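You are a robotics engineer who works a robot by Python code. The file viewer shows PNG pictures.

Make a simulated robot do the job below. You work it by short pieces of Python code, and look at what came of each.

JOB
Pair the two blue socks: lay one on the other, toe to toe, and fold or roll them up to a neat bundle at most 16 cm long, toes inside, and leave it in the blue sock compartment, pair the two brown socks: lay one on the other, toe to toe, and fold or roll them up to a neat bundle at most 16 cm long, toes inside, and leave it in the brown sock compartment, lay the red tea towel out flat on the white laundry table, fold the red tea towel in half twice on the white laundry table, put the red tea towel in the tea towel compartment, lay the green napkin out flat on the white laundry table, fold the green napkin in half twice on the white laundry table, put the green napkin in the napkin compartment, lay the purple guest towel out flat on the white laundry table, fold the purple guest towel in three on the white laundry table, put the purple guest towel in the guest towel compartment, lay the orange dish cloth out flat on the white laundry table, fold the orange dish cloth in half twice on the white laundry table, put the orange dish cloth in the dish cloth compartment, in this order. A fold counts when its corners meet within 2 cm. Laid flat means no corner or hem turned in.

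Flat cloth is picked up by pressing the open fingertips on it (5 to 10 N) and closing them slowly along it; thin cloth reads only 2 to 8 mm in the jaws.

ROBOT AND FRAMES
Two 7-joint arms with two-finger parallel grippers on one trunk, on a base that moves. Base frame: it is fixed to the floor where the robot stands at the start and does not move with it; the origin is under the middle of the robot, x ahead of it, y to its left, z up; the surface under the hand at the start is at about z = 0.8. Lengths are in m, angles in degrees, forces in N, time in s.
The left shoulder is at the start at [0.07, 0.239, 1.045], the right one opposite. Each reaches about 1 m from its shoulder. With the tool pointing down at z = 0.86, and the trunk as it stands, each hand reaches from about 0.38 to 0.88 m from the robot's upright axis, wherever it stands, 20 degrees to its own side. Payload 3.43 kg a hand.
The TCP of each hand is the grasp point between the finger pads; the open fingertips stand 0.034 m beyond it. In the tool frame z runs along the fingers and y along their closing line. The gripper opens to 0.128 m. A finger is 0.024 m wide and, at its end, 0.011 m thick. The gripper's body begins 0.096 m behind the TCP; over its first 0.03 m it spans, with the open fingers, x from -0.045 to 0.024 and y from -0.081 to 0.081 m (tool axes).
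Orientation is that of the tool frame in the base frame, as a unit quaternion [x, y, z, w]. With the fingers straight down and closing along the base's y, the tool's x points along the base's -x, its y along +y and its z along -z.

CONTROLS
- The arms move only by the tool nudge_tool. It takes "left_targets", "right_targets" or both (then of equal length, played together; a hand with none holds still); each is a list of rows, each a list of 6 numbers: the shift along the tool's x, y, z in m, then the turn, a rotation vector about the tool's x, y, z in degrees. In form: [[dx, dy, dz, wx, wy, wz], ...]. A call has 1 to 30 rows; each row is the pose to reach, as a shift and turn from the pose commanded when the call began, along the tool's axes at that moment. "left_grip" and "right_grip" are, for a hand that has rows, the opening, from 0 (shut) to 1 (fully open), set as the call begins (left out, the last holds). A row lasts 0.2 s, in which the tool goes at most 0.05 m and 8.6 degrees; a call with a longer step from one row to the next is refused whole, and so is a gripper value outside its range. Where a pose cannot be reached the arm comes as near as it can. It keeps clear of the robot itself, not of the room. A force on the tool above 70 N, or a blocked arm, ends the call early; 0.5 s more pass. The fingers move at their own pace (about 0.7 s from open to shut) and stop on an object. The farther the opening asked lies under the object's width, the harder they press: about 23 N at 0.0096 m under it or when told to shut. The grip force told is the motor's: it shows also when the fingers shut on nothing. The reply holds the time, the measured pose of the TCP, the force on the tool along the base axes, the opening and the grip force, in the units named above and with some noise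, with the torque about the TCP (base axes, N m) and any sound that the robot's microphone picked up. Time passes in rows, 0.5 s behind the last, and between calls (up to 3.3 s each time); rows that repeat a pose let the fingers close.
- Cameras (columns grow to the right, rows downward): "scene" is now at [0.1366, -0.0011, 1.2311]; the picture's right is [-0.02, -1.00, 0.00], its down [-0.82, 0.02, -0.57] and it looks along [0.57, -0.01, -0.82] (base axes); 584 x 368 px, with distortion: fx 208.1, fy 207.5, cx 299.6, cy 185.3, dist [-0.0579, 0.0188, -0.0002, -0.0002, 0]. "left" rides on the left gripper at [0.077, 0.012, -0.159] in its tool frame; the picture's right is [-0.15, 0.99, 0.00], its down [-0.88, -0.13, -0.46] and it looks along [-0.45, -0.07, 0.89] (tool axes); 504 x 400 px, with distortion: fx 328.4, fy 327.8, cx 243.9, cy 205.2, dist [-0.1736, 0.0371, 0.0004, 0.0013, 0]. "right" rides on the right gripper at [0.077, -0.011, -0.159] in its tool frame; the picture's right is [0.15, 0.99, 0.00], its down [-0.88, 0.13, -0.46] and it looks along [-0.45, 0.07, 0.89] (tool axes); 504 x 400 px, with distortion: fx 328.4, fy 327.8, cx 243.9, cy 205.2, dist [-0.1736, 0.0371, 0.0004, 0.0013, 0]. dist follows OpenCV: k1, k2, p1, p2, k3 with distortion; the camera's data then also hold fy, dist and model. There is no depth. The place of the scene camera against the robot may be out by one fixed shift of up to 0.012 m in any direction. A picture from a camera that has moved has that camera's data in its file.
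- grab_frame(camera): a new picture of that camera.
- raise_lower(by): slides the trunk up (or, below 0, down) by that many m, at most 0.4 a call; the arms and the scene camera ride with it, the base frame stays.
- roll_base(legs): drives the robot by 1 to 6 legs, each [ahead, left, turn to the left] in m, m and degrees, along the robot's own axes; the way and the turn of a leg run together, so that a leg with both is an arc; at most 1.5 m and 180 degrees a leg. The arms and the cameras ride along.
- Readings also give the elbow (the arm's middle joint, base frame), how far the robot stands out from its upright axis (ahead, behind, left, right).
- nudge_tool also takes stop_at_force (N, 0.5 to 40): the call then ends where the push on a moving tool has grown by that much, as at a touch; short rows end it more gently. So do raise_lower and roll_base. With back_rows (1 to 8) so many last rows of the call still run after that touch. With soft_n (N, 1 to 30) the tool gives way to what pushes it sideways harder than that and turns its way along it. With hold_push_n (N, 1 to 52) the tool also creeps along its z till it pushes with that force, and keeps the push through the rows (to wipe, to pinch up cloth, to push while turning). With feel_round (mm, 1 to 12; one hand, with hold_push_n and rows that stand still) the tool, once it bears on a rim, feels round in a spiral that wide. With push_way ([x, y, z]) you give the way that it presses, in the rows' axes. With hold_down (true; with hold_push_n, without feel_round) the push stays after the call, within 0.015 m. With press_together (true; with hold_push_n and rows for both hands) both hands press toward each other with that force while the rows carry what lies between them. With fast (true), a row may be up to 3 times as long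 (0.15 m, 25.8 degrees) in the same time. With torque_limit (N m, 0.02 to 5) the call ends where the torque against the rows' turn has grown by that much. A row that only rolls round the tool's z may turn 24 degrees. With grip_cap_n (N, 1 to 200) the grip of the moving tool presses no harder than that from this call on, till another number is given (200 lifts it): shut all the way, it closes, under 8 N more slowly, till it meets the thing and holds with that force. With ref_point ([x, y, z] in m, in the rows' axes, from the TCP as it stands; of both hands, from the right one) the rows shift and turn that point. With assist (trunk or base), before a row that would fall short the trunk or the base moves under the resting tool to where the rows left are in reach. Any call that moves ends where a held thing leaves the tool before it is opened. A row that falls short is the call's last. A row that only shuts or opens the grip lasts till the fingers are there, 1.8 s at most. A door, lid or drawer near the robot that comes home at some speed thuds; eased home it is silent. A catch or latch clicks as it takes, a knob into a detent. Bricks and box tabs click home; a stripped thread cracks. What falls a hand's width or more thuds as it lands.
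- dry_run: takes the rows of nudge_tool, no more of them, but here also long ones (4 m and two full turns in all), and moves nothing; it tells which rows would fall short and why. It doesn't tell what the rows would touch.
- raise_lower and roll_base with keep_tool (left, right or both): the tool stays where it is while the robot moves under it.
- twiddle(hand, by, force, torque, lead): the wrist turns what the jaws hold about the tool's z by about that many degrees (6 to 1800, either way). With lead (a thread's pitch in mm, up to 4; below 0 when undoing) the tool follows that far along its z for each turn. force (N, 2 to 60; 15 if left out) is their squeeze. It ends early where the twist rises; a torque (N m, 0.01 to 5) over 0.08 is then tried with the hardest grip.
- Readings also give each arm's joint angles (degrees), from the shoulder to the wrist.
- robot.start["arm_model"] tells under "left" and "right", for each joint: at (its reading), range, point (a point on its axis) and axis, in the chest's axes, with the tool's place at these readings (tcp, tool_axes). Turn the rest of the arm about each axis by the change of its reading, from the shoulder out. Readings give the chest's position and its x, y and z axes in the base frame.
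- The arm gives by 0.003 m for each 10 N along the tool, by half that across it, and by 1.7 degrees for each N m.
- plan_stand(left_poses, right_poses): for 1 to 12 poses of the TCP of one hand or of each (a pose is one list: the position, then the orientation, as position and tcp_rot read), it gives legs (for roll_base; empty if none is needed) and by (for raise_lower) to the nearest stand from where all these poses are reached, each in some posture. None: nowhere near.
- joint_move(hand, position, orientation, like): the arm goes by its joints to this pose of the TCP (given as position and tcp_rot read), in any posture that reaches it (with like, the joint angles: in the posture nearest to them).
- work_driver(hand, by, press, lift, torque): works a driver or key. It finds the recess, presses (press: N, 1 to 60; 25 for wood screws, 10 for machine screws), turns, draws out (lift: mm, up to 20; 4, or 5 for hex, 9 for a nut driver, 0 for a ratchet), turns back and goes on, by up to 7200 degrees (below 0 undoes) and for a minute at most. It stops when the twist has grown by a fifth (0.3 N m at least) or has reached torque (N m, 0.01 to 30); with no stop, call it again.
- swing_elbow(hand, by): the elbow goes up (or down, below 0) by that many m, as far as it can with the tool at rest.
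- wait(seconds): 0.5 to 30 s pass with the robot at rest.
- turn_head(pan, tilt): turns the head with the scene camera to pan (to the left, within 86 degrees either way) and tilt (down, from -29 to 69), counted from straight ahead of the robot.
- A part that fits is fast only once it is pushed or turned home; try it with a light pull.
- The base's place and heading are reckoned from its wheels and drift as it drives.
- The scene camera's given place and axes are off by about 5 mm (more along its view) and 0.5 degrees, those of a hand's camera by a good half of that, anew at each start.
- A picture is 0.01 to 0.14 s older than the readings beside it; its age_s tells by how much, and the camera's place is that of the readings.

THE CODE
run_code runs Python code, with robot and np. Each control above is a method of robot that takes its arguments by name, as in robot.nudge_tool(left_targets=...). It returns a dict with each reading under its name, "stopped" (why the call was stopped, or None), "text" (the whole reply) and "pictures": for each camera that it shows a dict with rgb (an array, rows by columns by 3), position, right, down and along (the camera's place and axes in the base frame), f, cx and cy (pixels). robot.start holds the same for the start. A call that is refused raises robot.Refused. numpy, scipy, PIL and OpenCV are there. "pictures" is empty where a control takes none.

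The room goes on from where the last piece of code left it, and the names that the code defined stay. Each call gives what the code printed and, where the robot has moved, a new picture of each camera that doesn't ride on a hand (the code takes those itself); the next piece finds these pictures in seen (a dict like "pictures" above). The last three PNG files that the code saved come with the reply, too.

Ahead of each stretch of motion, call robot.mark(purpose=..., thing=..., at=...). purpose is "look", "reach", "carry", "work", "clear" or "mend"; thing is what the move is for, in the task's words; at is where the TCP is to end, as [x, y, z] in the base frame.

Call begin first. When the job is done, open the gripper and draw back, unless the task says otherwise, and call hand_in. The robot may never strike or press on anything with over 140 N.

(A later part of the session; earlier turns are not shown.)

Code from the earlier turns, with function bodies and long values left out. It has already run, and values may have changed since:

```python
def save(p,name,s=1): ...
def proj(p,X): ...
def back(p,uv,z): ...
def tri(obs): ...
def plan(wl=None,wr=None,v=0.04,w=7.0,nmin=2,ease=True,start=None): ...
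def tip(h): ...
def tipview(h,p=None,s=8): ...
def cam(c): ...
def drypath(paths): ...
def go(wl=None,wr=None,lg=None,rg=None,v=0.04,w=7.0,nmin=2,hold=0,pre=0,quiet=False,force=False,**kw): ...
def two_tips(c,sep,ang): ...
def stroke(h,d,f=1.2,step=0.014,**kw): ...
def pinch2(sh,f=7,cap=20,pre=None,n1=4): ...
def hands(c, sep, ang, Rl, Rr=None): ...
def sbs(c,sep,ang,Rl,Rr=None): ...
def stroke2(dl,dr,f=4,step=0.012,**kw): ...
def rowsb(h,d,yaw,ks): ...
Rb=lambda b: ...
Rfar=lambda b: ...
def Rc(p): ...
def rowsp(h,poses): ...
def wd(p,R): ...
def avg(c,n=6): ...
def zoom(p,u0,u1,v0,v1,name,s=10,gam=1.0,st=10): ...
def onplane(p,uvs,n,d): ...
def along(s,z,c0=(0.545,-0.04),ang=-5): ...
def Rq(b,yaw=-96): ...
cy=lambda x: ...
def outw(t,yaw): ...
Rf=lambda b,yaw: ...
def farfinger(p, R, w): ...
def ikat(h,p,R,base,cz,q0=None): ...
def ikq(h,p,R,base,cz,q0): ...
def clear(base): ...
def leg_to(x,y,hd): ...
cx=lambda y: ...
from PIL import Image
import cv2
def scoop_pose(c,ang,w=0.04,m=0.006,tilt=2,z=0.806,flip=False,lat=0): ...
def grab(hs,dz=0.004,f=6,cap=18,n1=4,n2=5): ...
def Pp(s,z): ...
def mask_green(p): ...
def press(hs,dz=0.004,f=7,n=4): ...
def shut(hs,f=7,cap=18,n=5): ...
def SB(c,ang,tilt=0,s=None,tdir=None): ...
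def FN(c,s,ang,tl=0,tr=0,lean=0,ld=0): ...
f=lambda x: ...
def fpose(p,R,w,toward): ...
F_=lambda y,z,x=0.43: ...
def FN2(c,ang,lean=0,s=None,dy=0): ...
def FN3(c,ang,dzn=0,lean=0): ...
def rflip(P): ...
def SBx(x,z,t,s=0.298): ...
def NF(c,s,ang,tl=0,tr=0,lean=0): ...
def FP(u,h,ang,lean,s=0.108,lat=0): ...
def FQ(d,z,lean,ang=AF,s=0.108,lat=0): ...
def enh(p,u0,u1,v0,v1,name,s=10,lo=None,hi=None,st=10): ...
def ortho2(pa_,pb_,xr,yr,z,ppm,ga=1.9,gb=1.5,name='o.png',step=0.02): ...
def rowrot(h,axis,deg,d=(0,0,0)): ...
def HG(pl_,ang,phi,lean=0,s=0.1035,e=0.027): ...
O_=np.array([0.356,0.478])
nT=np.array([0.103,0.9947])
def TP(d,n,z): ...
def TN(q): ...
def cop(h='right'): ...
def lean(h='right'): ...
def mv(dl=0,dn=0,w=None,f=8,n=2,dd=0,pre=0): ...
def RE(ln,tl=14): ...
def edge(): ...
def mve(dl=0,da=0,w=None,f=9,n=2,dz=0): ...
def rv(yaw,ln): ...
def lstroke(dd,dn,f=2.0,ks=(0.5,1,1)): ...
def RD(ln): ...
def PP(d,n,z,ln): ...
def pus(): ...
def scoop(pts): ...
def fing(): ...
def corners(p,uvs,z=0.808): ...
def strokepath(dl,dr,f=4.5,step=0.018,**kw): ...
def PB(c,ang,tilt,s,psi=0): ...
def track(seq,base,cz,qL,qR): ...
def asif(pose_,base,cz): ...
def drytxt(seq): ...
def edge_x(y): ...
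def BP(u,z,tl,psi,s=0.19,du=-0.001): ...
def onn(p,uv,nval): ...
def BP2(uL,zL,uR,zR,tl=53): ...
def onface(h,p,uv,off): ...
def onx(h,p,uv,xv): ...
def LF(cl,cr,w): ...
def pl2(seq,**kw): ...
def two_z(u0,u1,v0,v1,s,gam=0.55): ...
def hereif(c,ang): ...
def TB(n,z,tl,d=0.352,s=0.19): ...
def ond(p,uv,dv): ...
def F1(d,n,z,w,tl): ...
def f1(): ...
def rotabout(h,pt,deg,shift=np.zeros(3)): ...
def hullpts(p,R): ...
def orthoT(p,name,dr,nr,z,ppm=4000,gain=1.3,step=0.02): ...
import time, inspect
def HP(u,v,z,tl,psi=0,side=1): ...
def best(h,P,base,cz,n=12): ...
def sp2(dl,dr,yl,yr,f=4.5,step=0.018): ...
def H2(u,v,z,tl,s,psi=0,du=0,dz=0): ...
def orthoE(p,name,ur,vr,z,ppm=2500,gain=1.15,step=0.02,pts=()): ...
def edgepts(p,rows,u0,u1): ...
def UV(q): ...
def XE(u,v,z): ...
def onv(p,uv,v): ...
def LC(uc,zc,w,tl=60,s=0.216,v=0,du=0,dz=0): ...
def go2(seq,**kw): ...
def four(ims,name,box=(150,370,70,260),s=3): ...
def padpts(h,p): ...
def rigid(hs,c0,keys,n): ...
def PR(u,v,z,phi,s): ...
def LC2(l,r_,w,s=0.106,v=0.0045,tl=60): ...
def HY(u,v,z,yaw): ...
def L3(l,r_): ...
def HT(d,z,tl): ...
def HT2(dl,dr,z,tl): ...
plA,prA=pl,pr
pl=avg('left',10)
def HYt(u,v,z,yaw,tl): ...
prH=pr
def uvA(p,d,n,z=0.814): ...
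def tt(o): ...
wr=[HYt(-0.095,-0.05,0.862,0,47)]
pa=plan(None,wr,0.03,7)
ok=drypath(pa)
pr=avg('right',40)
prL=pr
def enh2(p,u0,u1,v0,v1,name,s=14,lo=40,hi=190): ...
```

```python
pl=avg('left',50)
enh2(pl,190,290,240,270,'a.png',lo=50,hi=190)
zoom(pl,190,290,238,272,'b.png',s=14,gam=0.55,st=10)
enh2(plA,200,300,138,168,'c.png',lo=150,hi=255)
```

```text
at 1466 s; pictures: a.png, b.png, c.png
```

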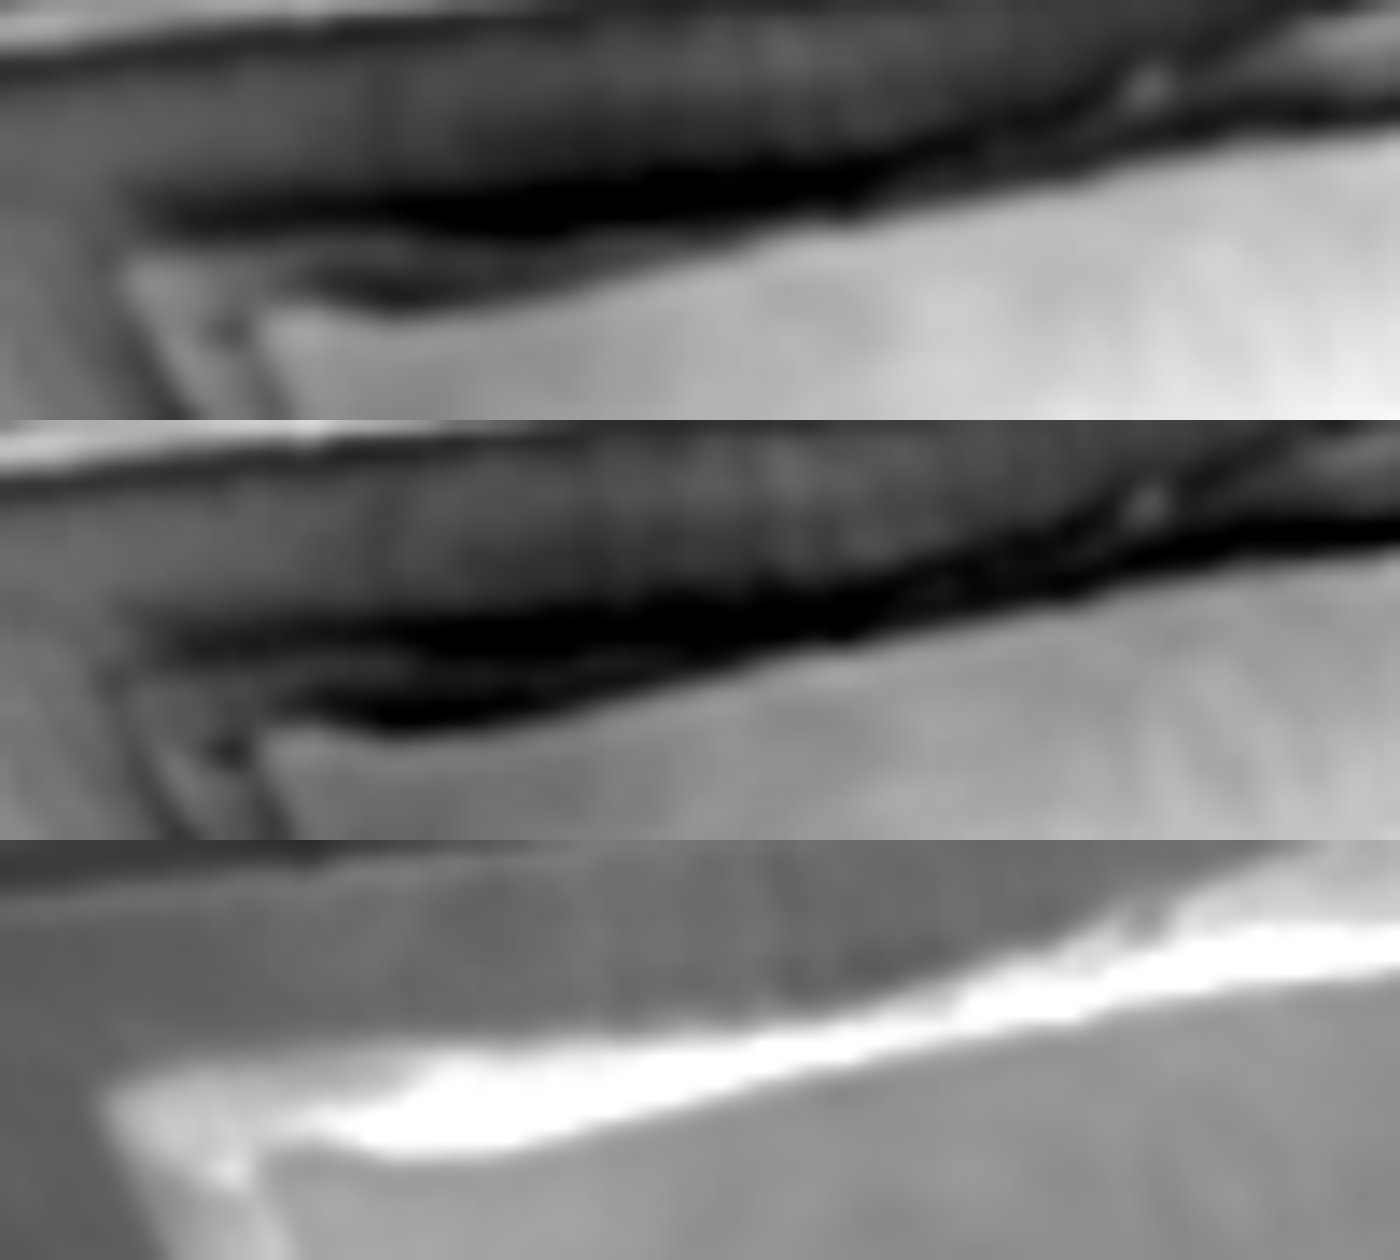

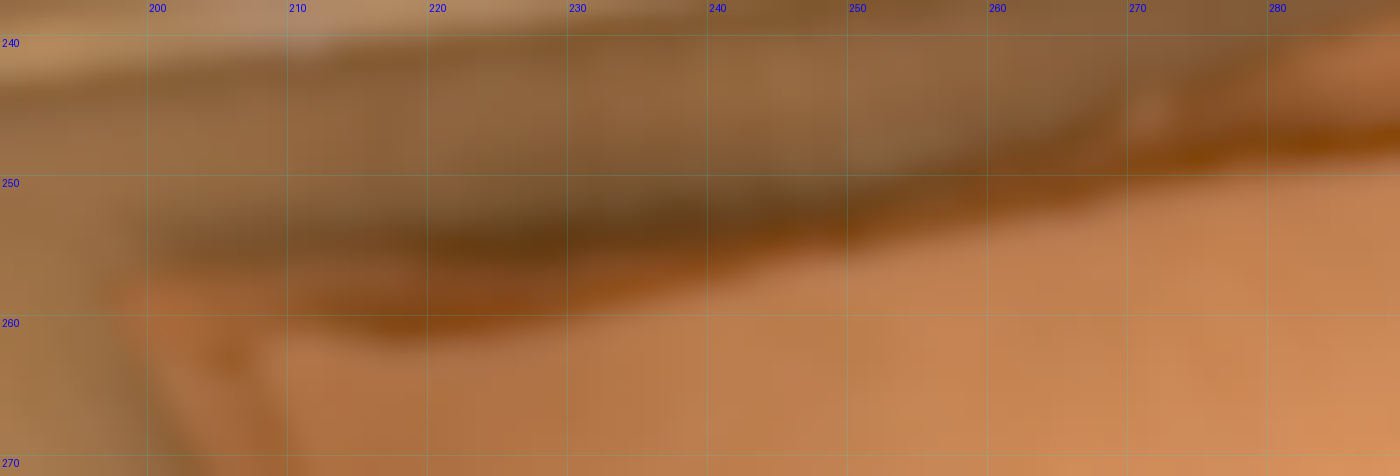

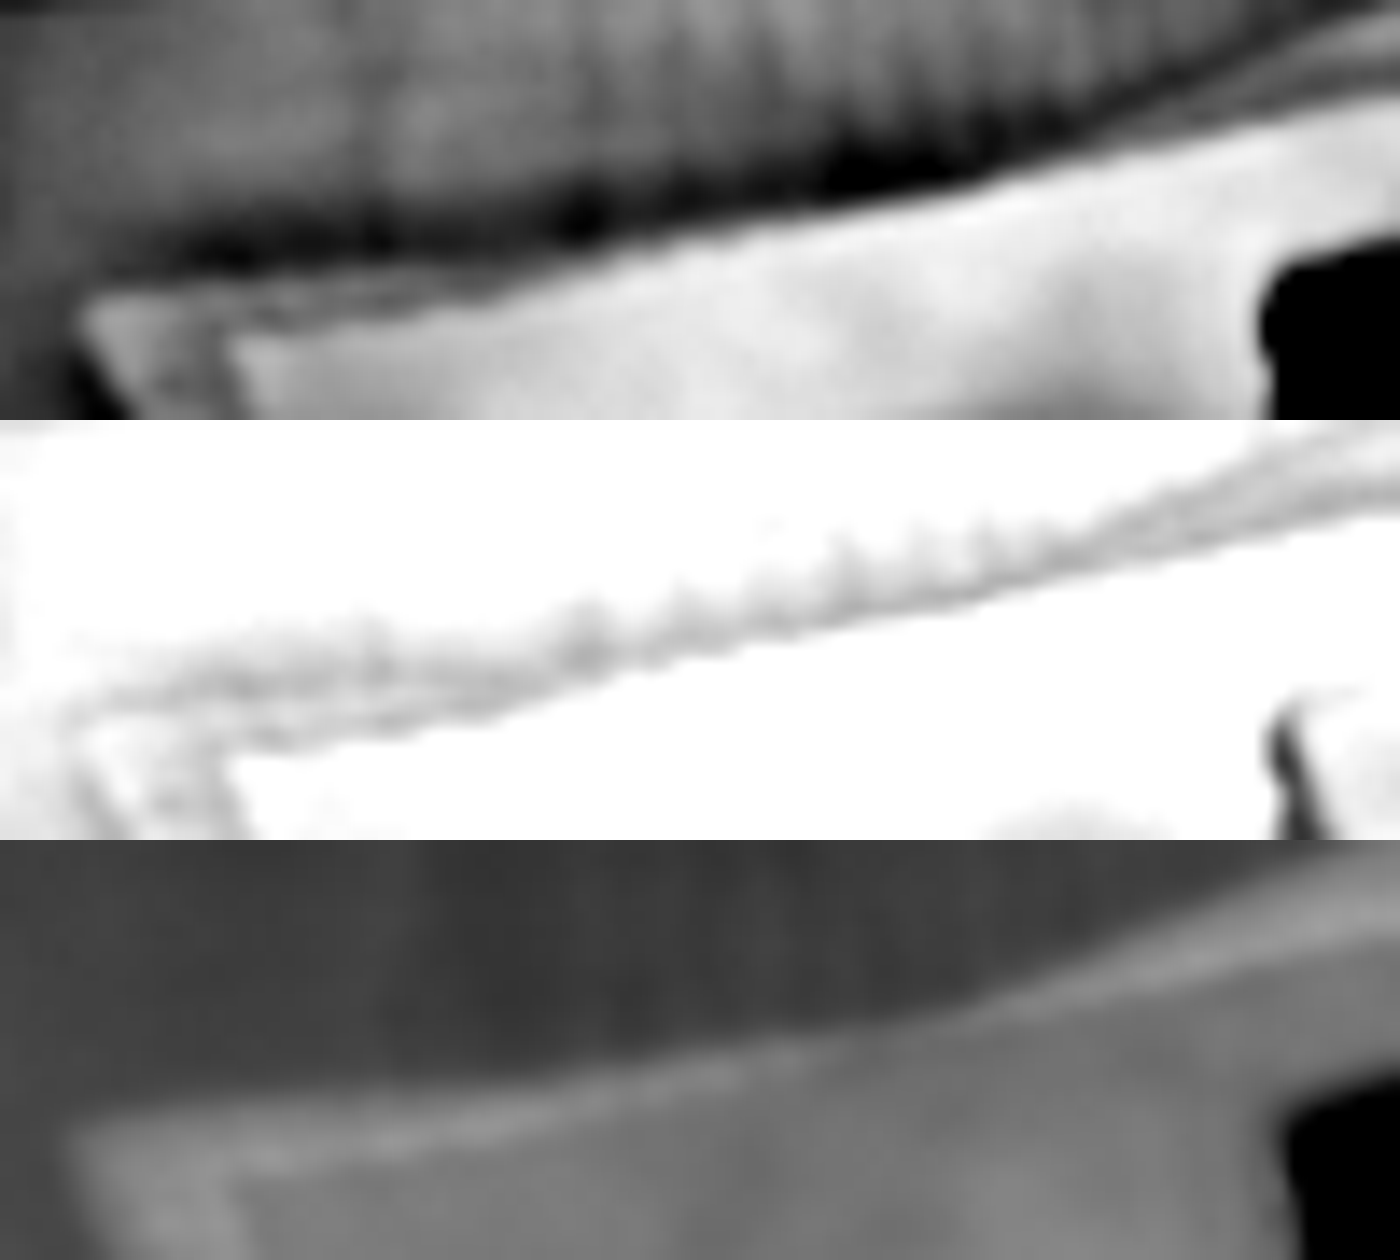

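```python
def onN(p,uv,n):
    o=np.array(p['position']); d=back(p,[uv],0.7)[0]-o; k=(n-(o[:2]-O_)@nT)/(d[:2]@nT); return TN(o+k*d)
def prof(p,u,v0,v1):
    a=np.asarray(p['rgb'],float)[v0:v1,u-1:u+2].mean(1); c=a[:,0]/(a[:,1]+1); return np.round(c,2)
for u in (196,205,215,222,228,235,245,255): print('43',u,prof(prH,u,127,140))
for u in (212,215,218,222,228,235,243,250,260,270): print('64',u,prof(prL,u,131,146))
print(TN(tri([(prH,(191,135)),(prL,(209.8,141.7))])[0]))
```

```text
43 196 [1.84 1.84 1.85 1.88 1.9  2.01 2.24 2.47 2.71 2.13 1.74 1.65 1.66]
43 205 [1.91 1.9  1.97 2.   2.05 2.28 2.57 2.8  3.24 2.4  1.82 1.68 1.66]
43 215 [1.86 1.97 2.08 2.08 2.19 2.43 2.71 3.14 3.61 2.69 1.9  1.69 1.67]
43 222 [1.8  1.98 2.13 2.14 2.32 2.6  2.82 3.3  3.62 2.27 1.71 1.65 1.67]
43 228 [1.8  1.93 2.04 2.24 2.52 2.87 3.28 3.79 3.72 2.27 1.78 1.71 1.72]
43 235 [1.75 1.83 1.92 2.15 2.44 2.58 2.89 3.26 3.67 2.34 1.79 1.74 1.76]
43 245 [1.68 1.76 1.83 1.95 2.2  2.68 2.96 2.97 3.32 3.69 2.46 1.87 1.79]
43 255 [1.61 1.65 1.73 1.79 1.86 2.11 2.46 2.87 3.39 3.67 3.91 3.01 2.07]
64 212 [1.83 1.83 1.82 1.81 1.82 1.81 1.8  1.83 1.9  2.06 2.29 2.18 1.82 1.67
 1.67]
64 215 [1.85 1.86 1.84 1.83 1.82 1.83 1.84 1.95 2.18 2.46 2.8  2.96 2.24 1.74
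 1.66]
64 218 [1.86 1.86 1.84 1.8  1.8  1.87 1.96 2.17 2.52 2.78 3.16 3.31 2.58 1.92
 1.7 ]
64 222 [1.87 1.88 1.85 1.81 1.85 1.94 2.21 2.7  2.89 3.09 3.47 3.6  2.97 2.06
 1.71]
64 228 [1.9  1.86 1.85 1.84 1.94 2.28 2.83 2.94 3.18 3.55 3.86 3.94 3.13 2.06
 1.69]
64 235 [1.87 1.89 1.89 1.91 2.14 2.89 2.99 2.8  3.19 3.8  4.02 4.03 3.09 2.06
 1.71]
64 243 [1.91 1.96 2.02 2.16 2.56 2.86 2.67 2.99 3.83 4.06 4.01 3.49 2.26 1.8
 1.71]
64 250 [1.85 1.94 2.01 2.23 2.57 2.73 3.   3.25 3.87 4.07 3.84 2.98 2.03 1.71
 1.69]
64 260 [1.7  1.82 1.93 2.23 2.6  2.82 2.86 2.98 3.51 3.61 3.63 3.34 2.34 1.9
 1.79]
64 270 [1.65 1.68 1.75 1.91 2.17 2.63 2.79 3.1  3.57 4.07 4.02 4.07 4.41 2.99
 2.13]
(np.float64(0.0621), np.float64(-0.1884), np.float64(0.824))
at 1466 s; pictures: none, as the robot has not moved
```

```python
A=np.array([(191,135),(196,133.5),(205,132.2),(215,131.7),(222,131.1),(228,130.4),(235,130.7),(245,131.3),(255,132.7),(270,134.5)],float)
B=np.array([(209.8,141.7),(212,141),(215,139.6),(218,138.5),(222,137.3),(228,136.1),(235,135.3),(243,134.5),(250,134.3),(260,134.3),(270,135.4),(280,136.5)],float)
us=np.arange(191,270,0.25); Ai=np.c_[us,np.interp(us,A[:,0],A[:,1])]
for b in B:
    rs=[(sum(tri([(prH,tuple(a)),(prL,tuple(b))])[1]),i) for i,a in enumerate(Ai)]; e,i=min(rs)
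    print(b,Ai[i].round(1),[float(x) for x in TN(tri([(prH,tuple(Ai[i])),(prL,tuple(b))])[0])],e)
print('floor check',TN(tri([(prH,(185.3,119)),(prL,(204.7,122.5))])[0]))
```

```text
[209.8 141.7] [192.2 134.6] [0.0614, -0.1878, 0.8242] 0.0
[212. 141.] [194.5 134. ] [0.0611, -0.1862, 0.8235] 0.0
[215.  139.6] [197.5 133.3] [0.0618, -0.1841, 0.8216] 0.0
[218.  138.5] [200.5 132.8] [0.0626, -0.182, 0.8199] 0.0
[222.  137.3] [204.8 132.2] [0.0631, -0.179, 0.8181] 0.0
[228.  136.1] [210.8 131.9] [0.0641, -0.1745, 0.8158] 0.0
[235.  135.3] [218.  131.4] [0.0641, -0.169, 0.8142] 0.0
[243.  134.5] [226.  130.6] [0.0635, -0.1627, 0.8128] 0.0
[250.  134.3] [233.2 130.6] [0.0635, -0.1571, 0.8117] 0.0
[260.  134.3] [243.2 131.2] [0.0643, -0.149, 0.8099] 0.0
[270.  135.4] [253.5 132.5] [0.0649, -0.1407, 0.8093] 0.0
[280.  136.5] [263.5 133.7] [0.0653, -0.1324, 0.8087] 0.0
floor check (np.float64(0.0596), np.float64(-0.1951), np.float64(0.8091))
at 1466 s; pictures: none, as the robot has not moved
```

```python
wl=[HP(-0.02,0.18,0.94,0,0,1),HP(-0.06,0.24,1.02,0,0,1)]
wr=[HYt(-0.10,-0.09,0.93,12,28),HYt(-0.06,-0.26,1.02,55,0)]
robot.mark(purpose='clear',thing='orange dish cloth',at=list(wr[-1][0]))
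go(wl=wl,wr=wr,lg=1,rg=1,v=0.04,w=8)
ps=avg('scene',12); pl=avg('left',6); pr=avg('right',6)
zoom(ps,195,350,128,288,'a.png',s=7,st=50); save(pl,'b.png',2); save(pr,'c.png',2); print(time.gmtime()[3:5])
```

```text
t 1468.9 stopped: None | chest [-0.0534, 0.4121, 1.357] base [-0.058, 0.4129, -5.9]
  left [0.4288, 0.5989, 1.0537] q [0.747, 0.664, -0.002, -0.001] F [0.2, -0.5, -0.2] w 0.1282 gf 0.1 J [62.8, 49.5, -67.4, 129.2, 77.2, -101.8, -15.8]
  right [0.3716, 0.1, 1.0534] q [-0.41, 0.912, 0.001, 0.003] F [-0.1, -0.9, -0.8] w 0.1278 gf 0.0 J [68.3, 55.9, -74.8, 130.2, 78.7, -95.0, 17.7]
  >> left joints allow a turn about the tool's z of: [160.0, -190.0] / right joints allow a turn about the tool's z of: [150.0, -190.0]
(15, 23)
at 1469 s; pictures: scene, a.png, b.png, c.png
```

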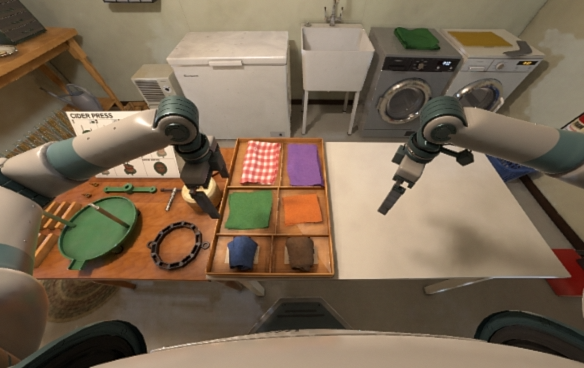

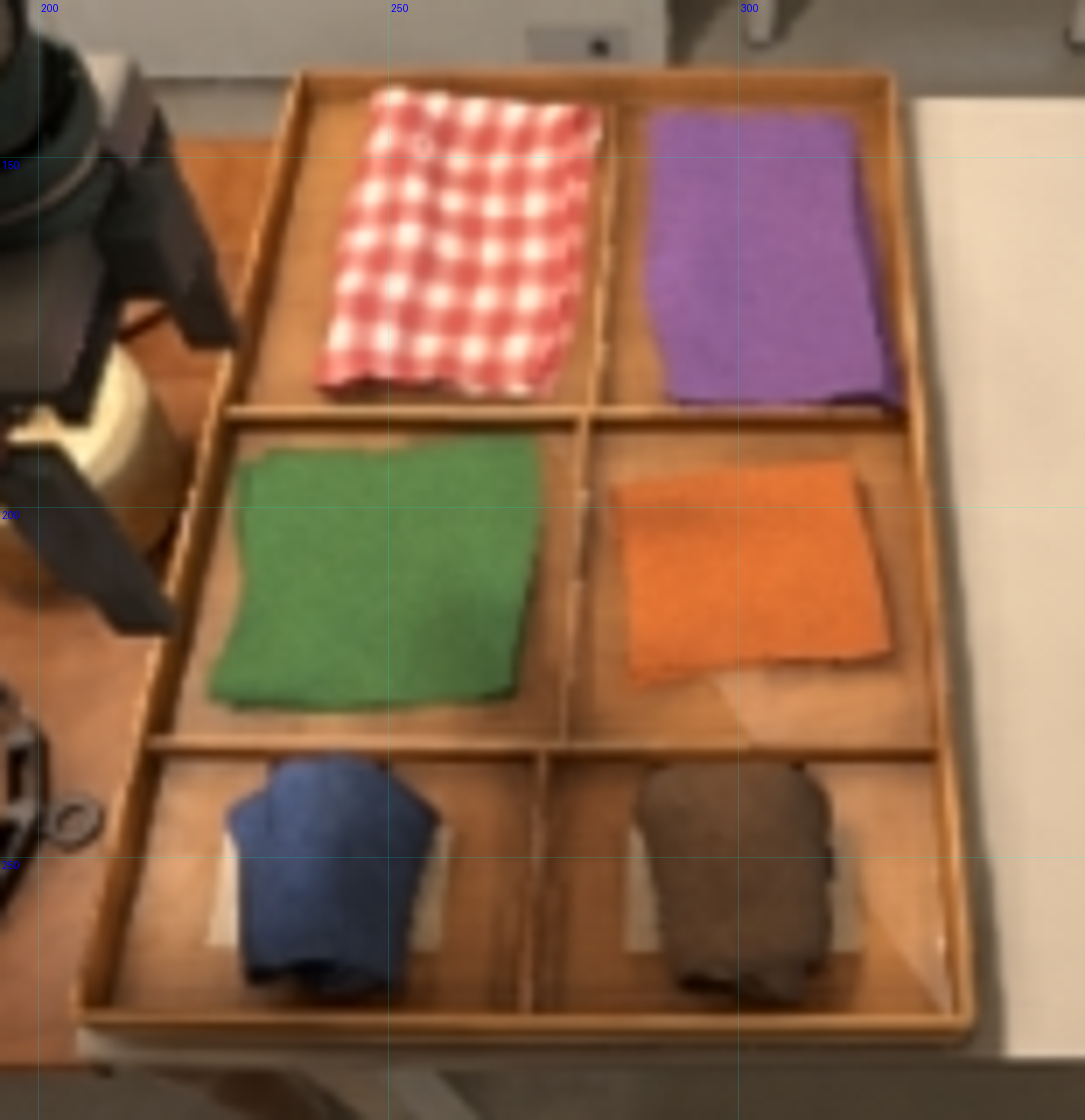

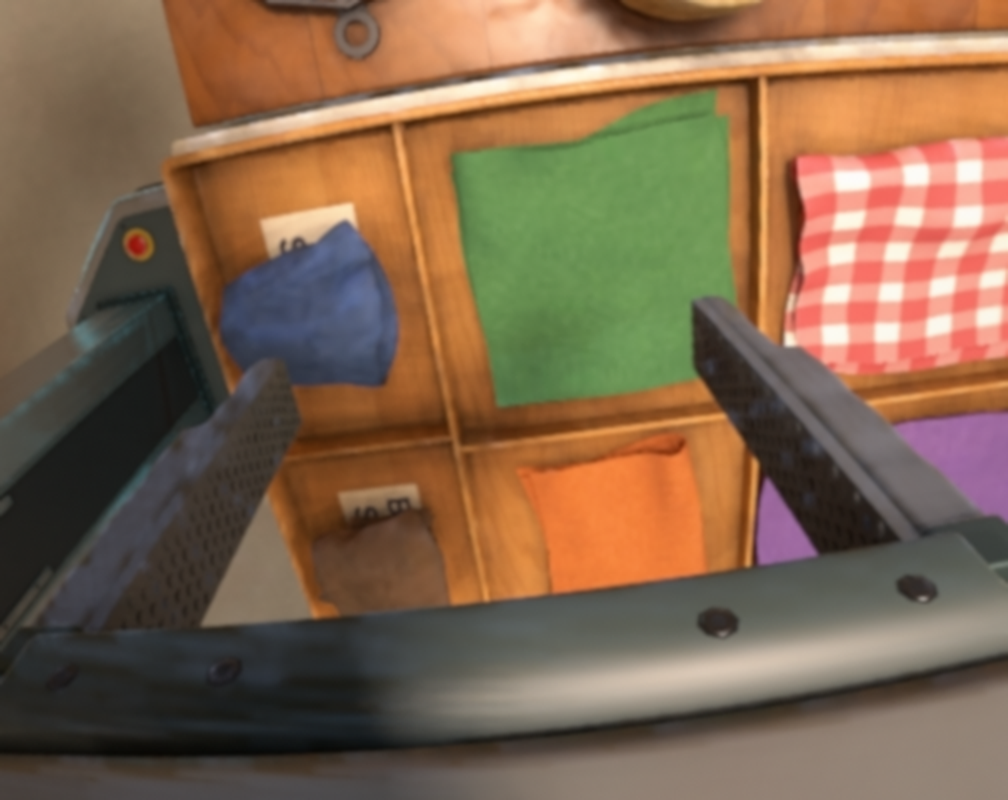

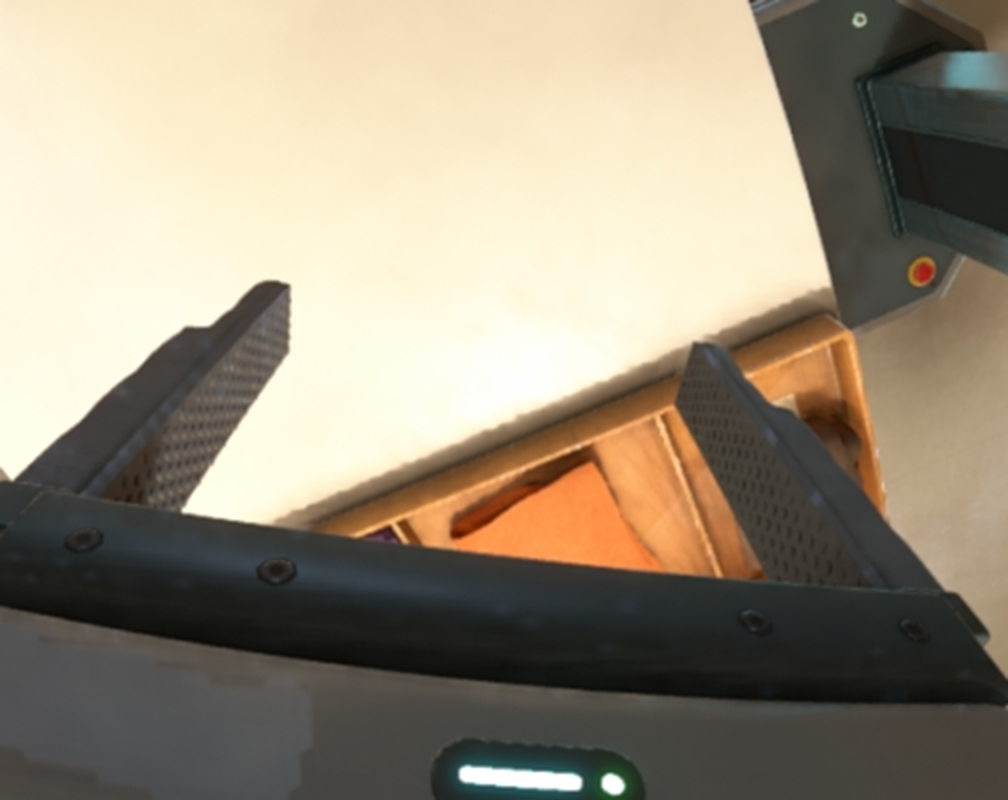

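```python
pl=avg('left',20)
orthoT(pl,'a.png',(0.03,0.23),(-0.02,0.22),0.812,ppm=4500,gain=1.4,step=0.01); zoom(pl,330,380,35,75,'b.png',s=20,gam=0.7,st=5); print(TN(pl['position']))
```

```text
(np.float64(0.0741), np.float64(0.2038), np.float64(1.2139))
at 1469 s; pictures: a.png, b.png
```

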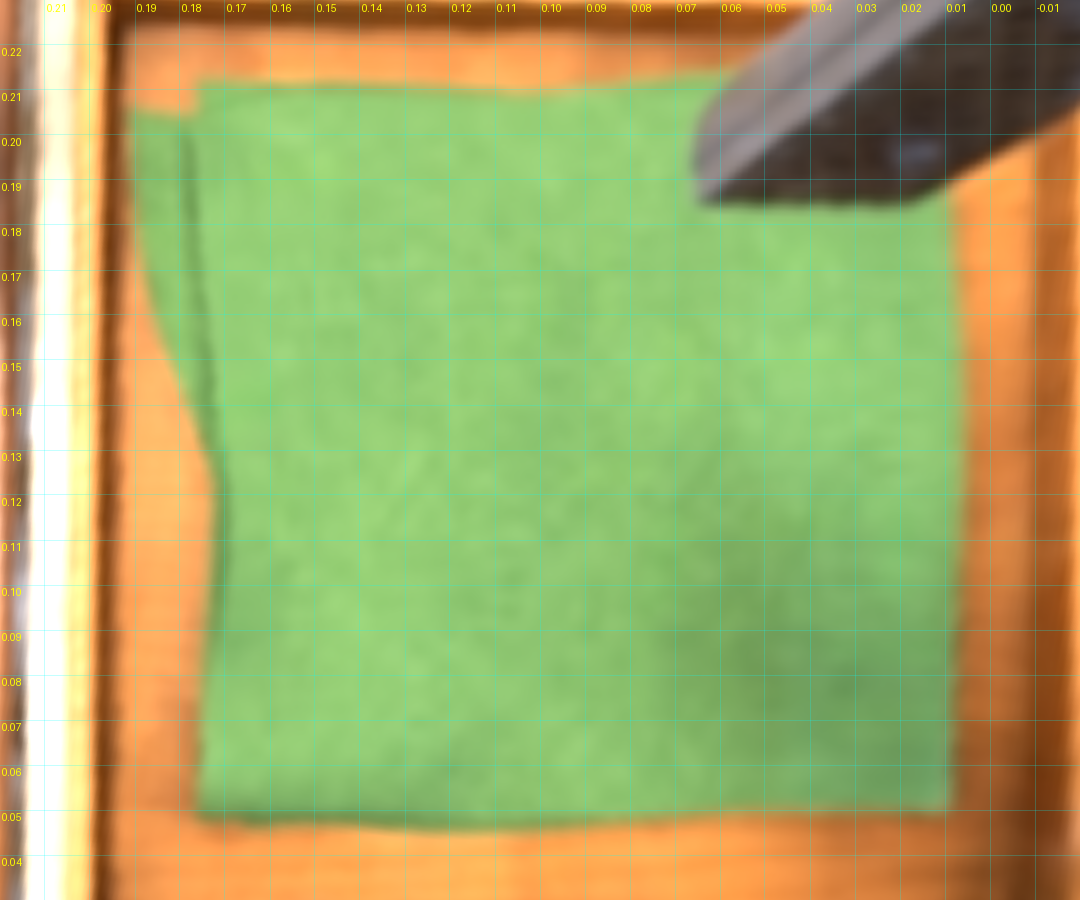

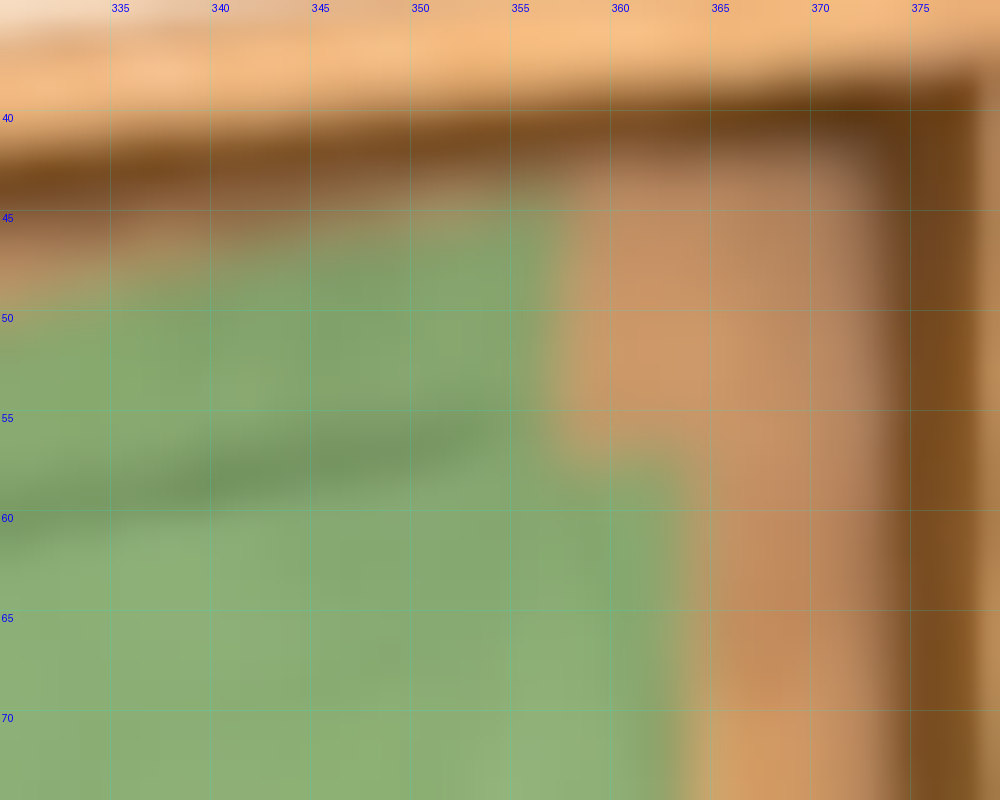

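```python
ps=avg('scene',40)
zoom(ps,220,245,185,203,'a.png',s=44,gam=0.7,st=2)
for nm,uv in (('low',(357.6,43.6)),('top',(363.6,57.6))):
    for z in (0.803,0.808,0.813,0.818,0.823):
        q=back(pl,[uv],z)[0]; print(nm,z,[float(x) for x in TN(q)],np.round(proj(ps,np.array([q]))[0],2))
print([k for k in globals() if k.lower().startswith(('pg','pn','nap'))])
```

```text
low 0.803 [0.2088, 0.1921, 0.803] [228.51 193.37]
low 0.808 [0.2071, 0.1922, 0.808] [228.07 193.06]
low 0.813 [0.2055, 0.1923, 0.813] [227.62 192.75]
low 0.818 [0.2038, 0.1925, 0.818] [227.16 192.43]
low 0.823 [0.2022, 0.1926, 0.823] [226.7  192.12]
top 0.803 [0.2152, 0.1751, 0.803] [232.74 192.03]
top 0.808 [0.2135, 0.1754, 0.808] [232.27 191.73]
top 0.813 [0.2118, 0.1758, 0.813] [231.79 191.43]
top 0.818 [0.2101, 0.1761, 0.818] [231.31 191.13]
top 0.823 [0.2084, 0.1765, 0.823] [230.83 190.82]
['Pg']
at 1469 s; pictures: a.png
```

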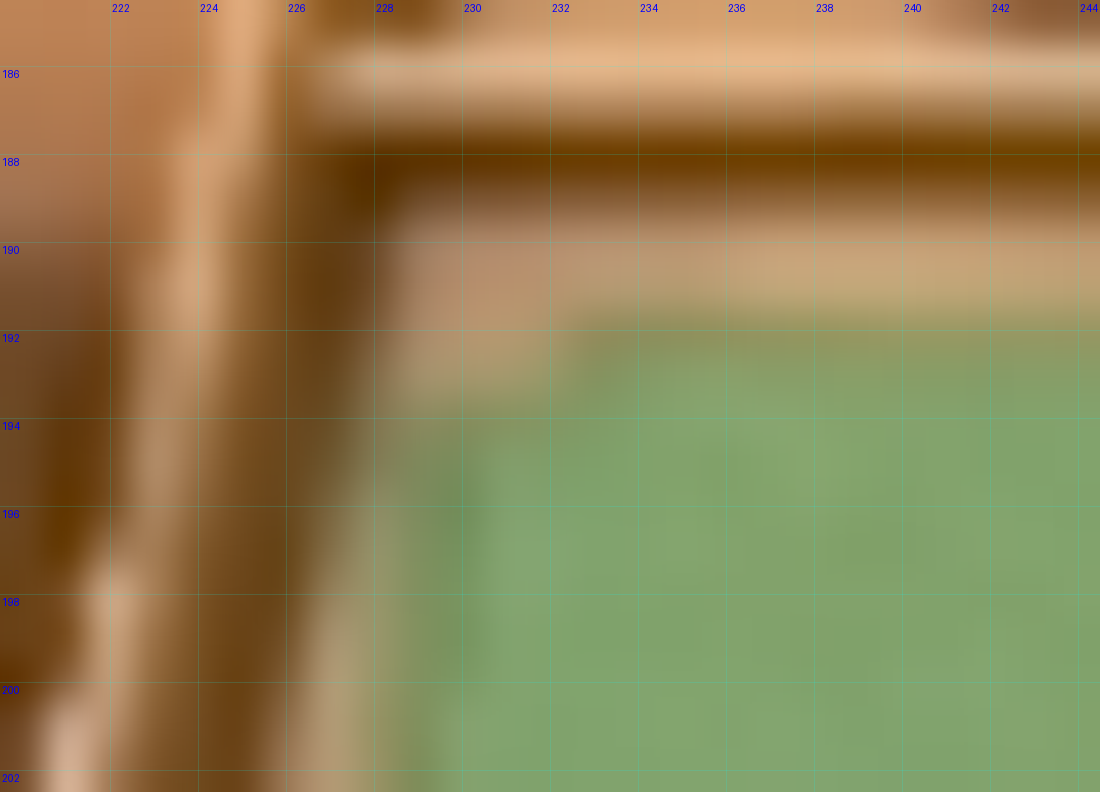

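Request:
hand_in()

```text
Handed in.
```

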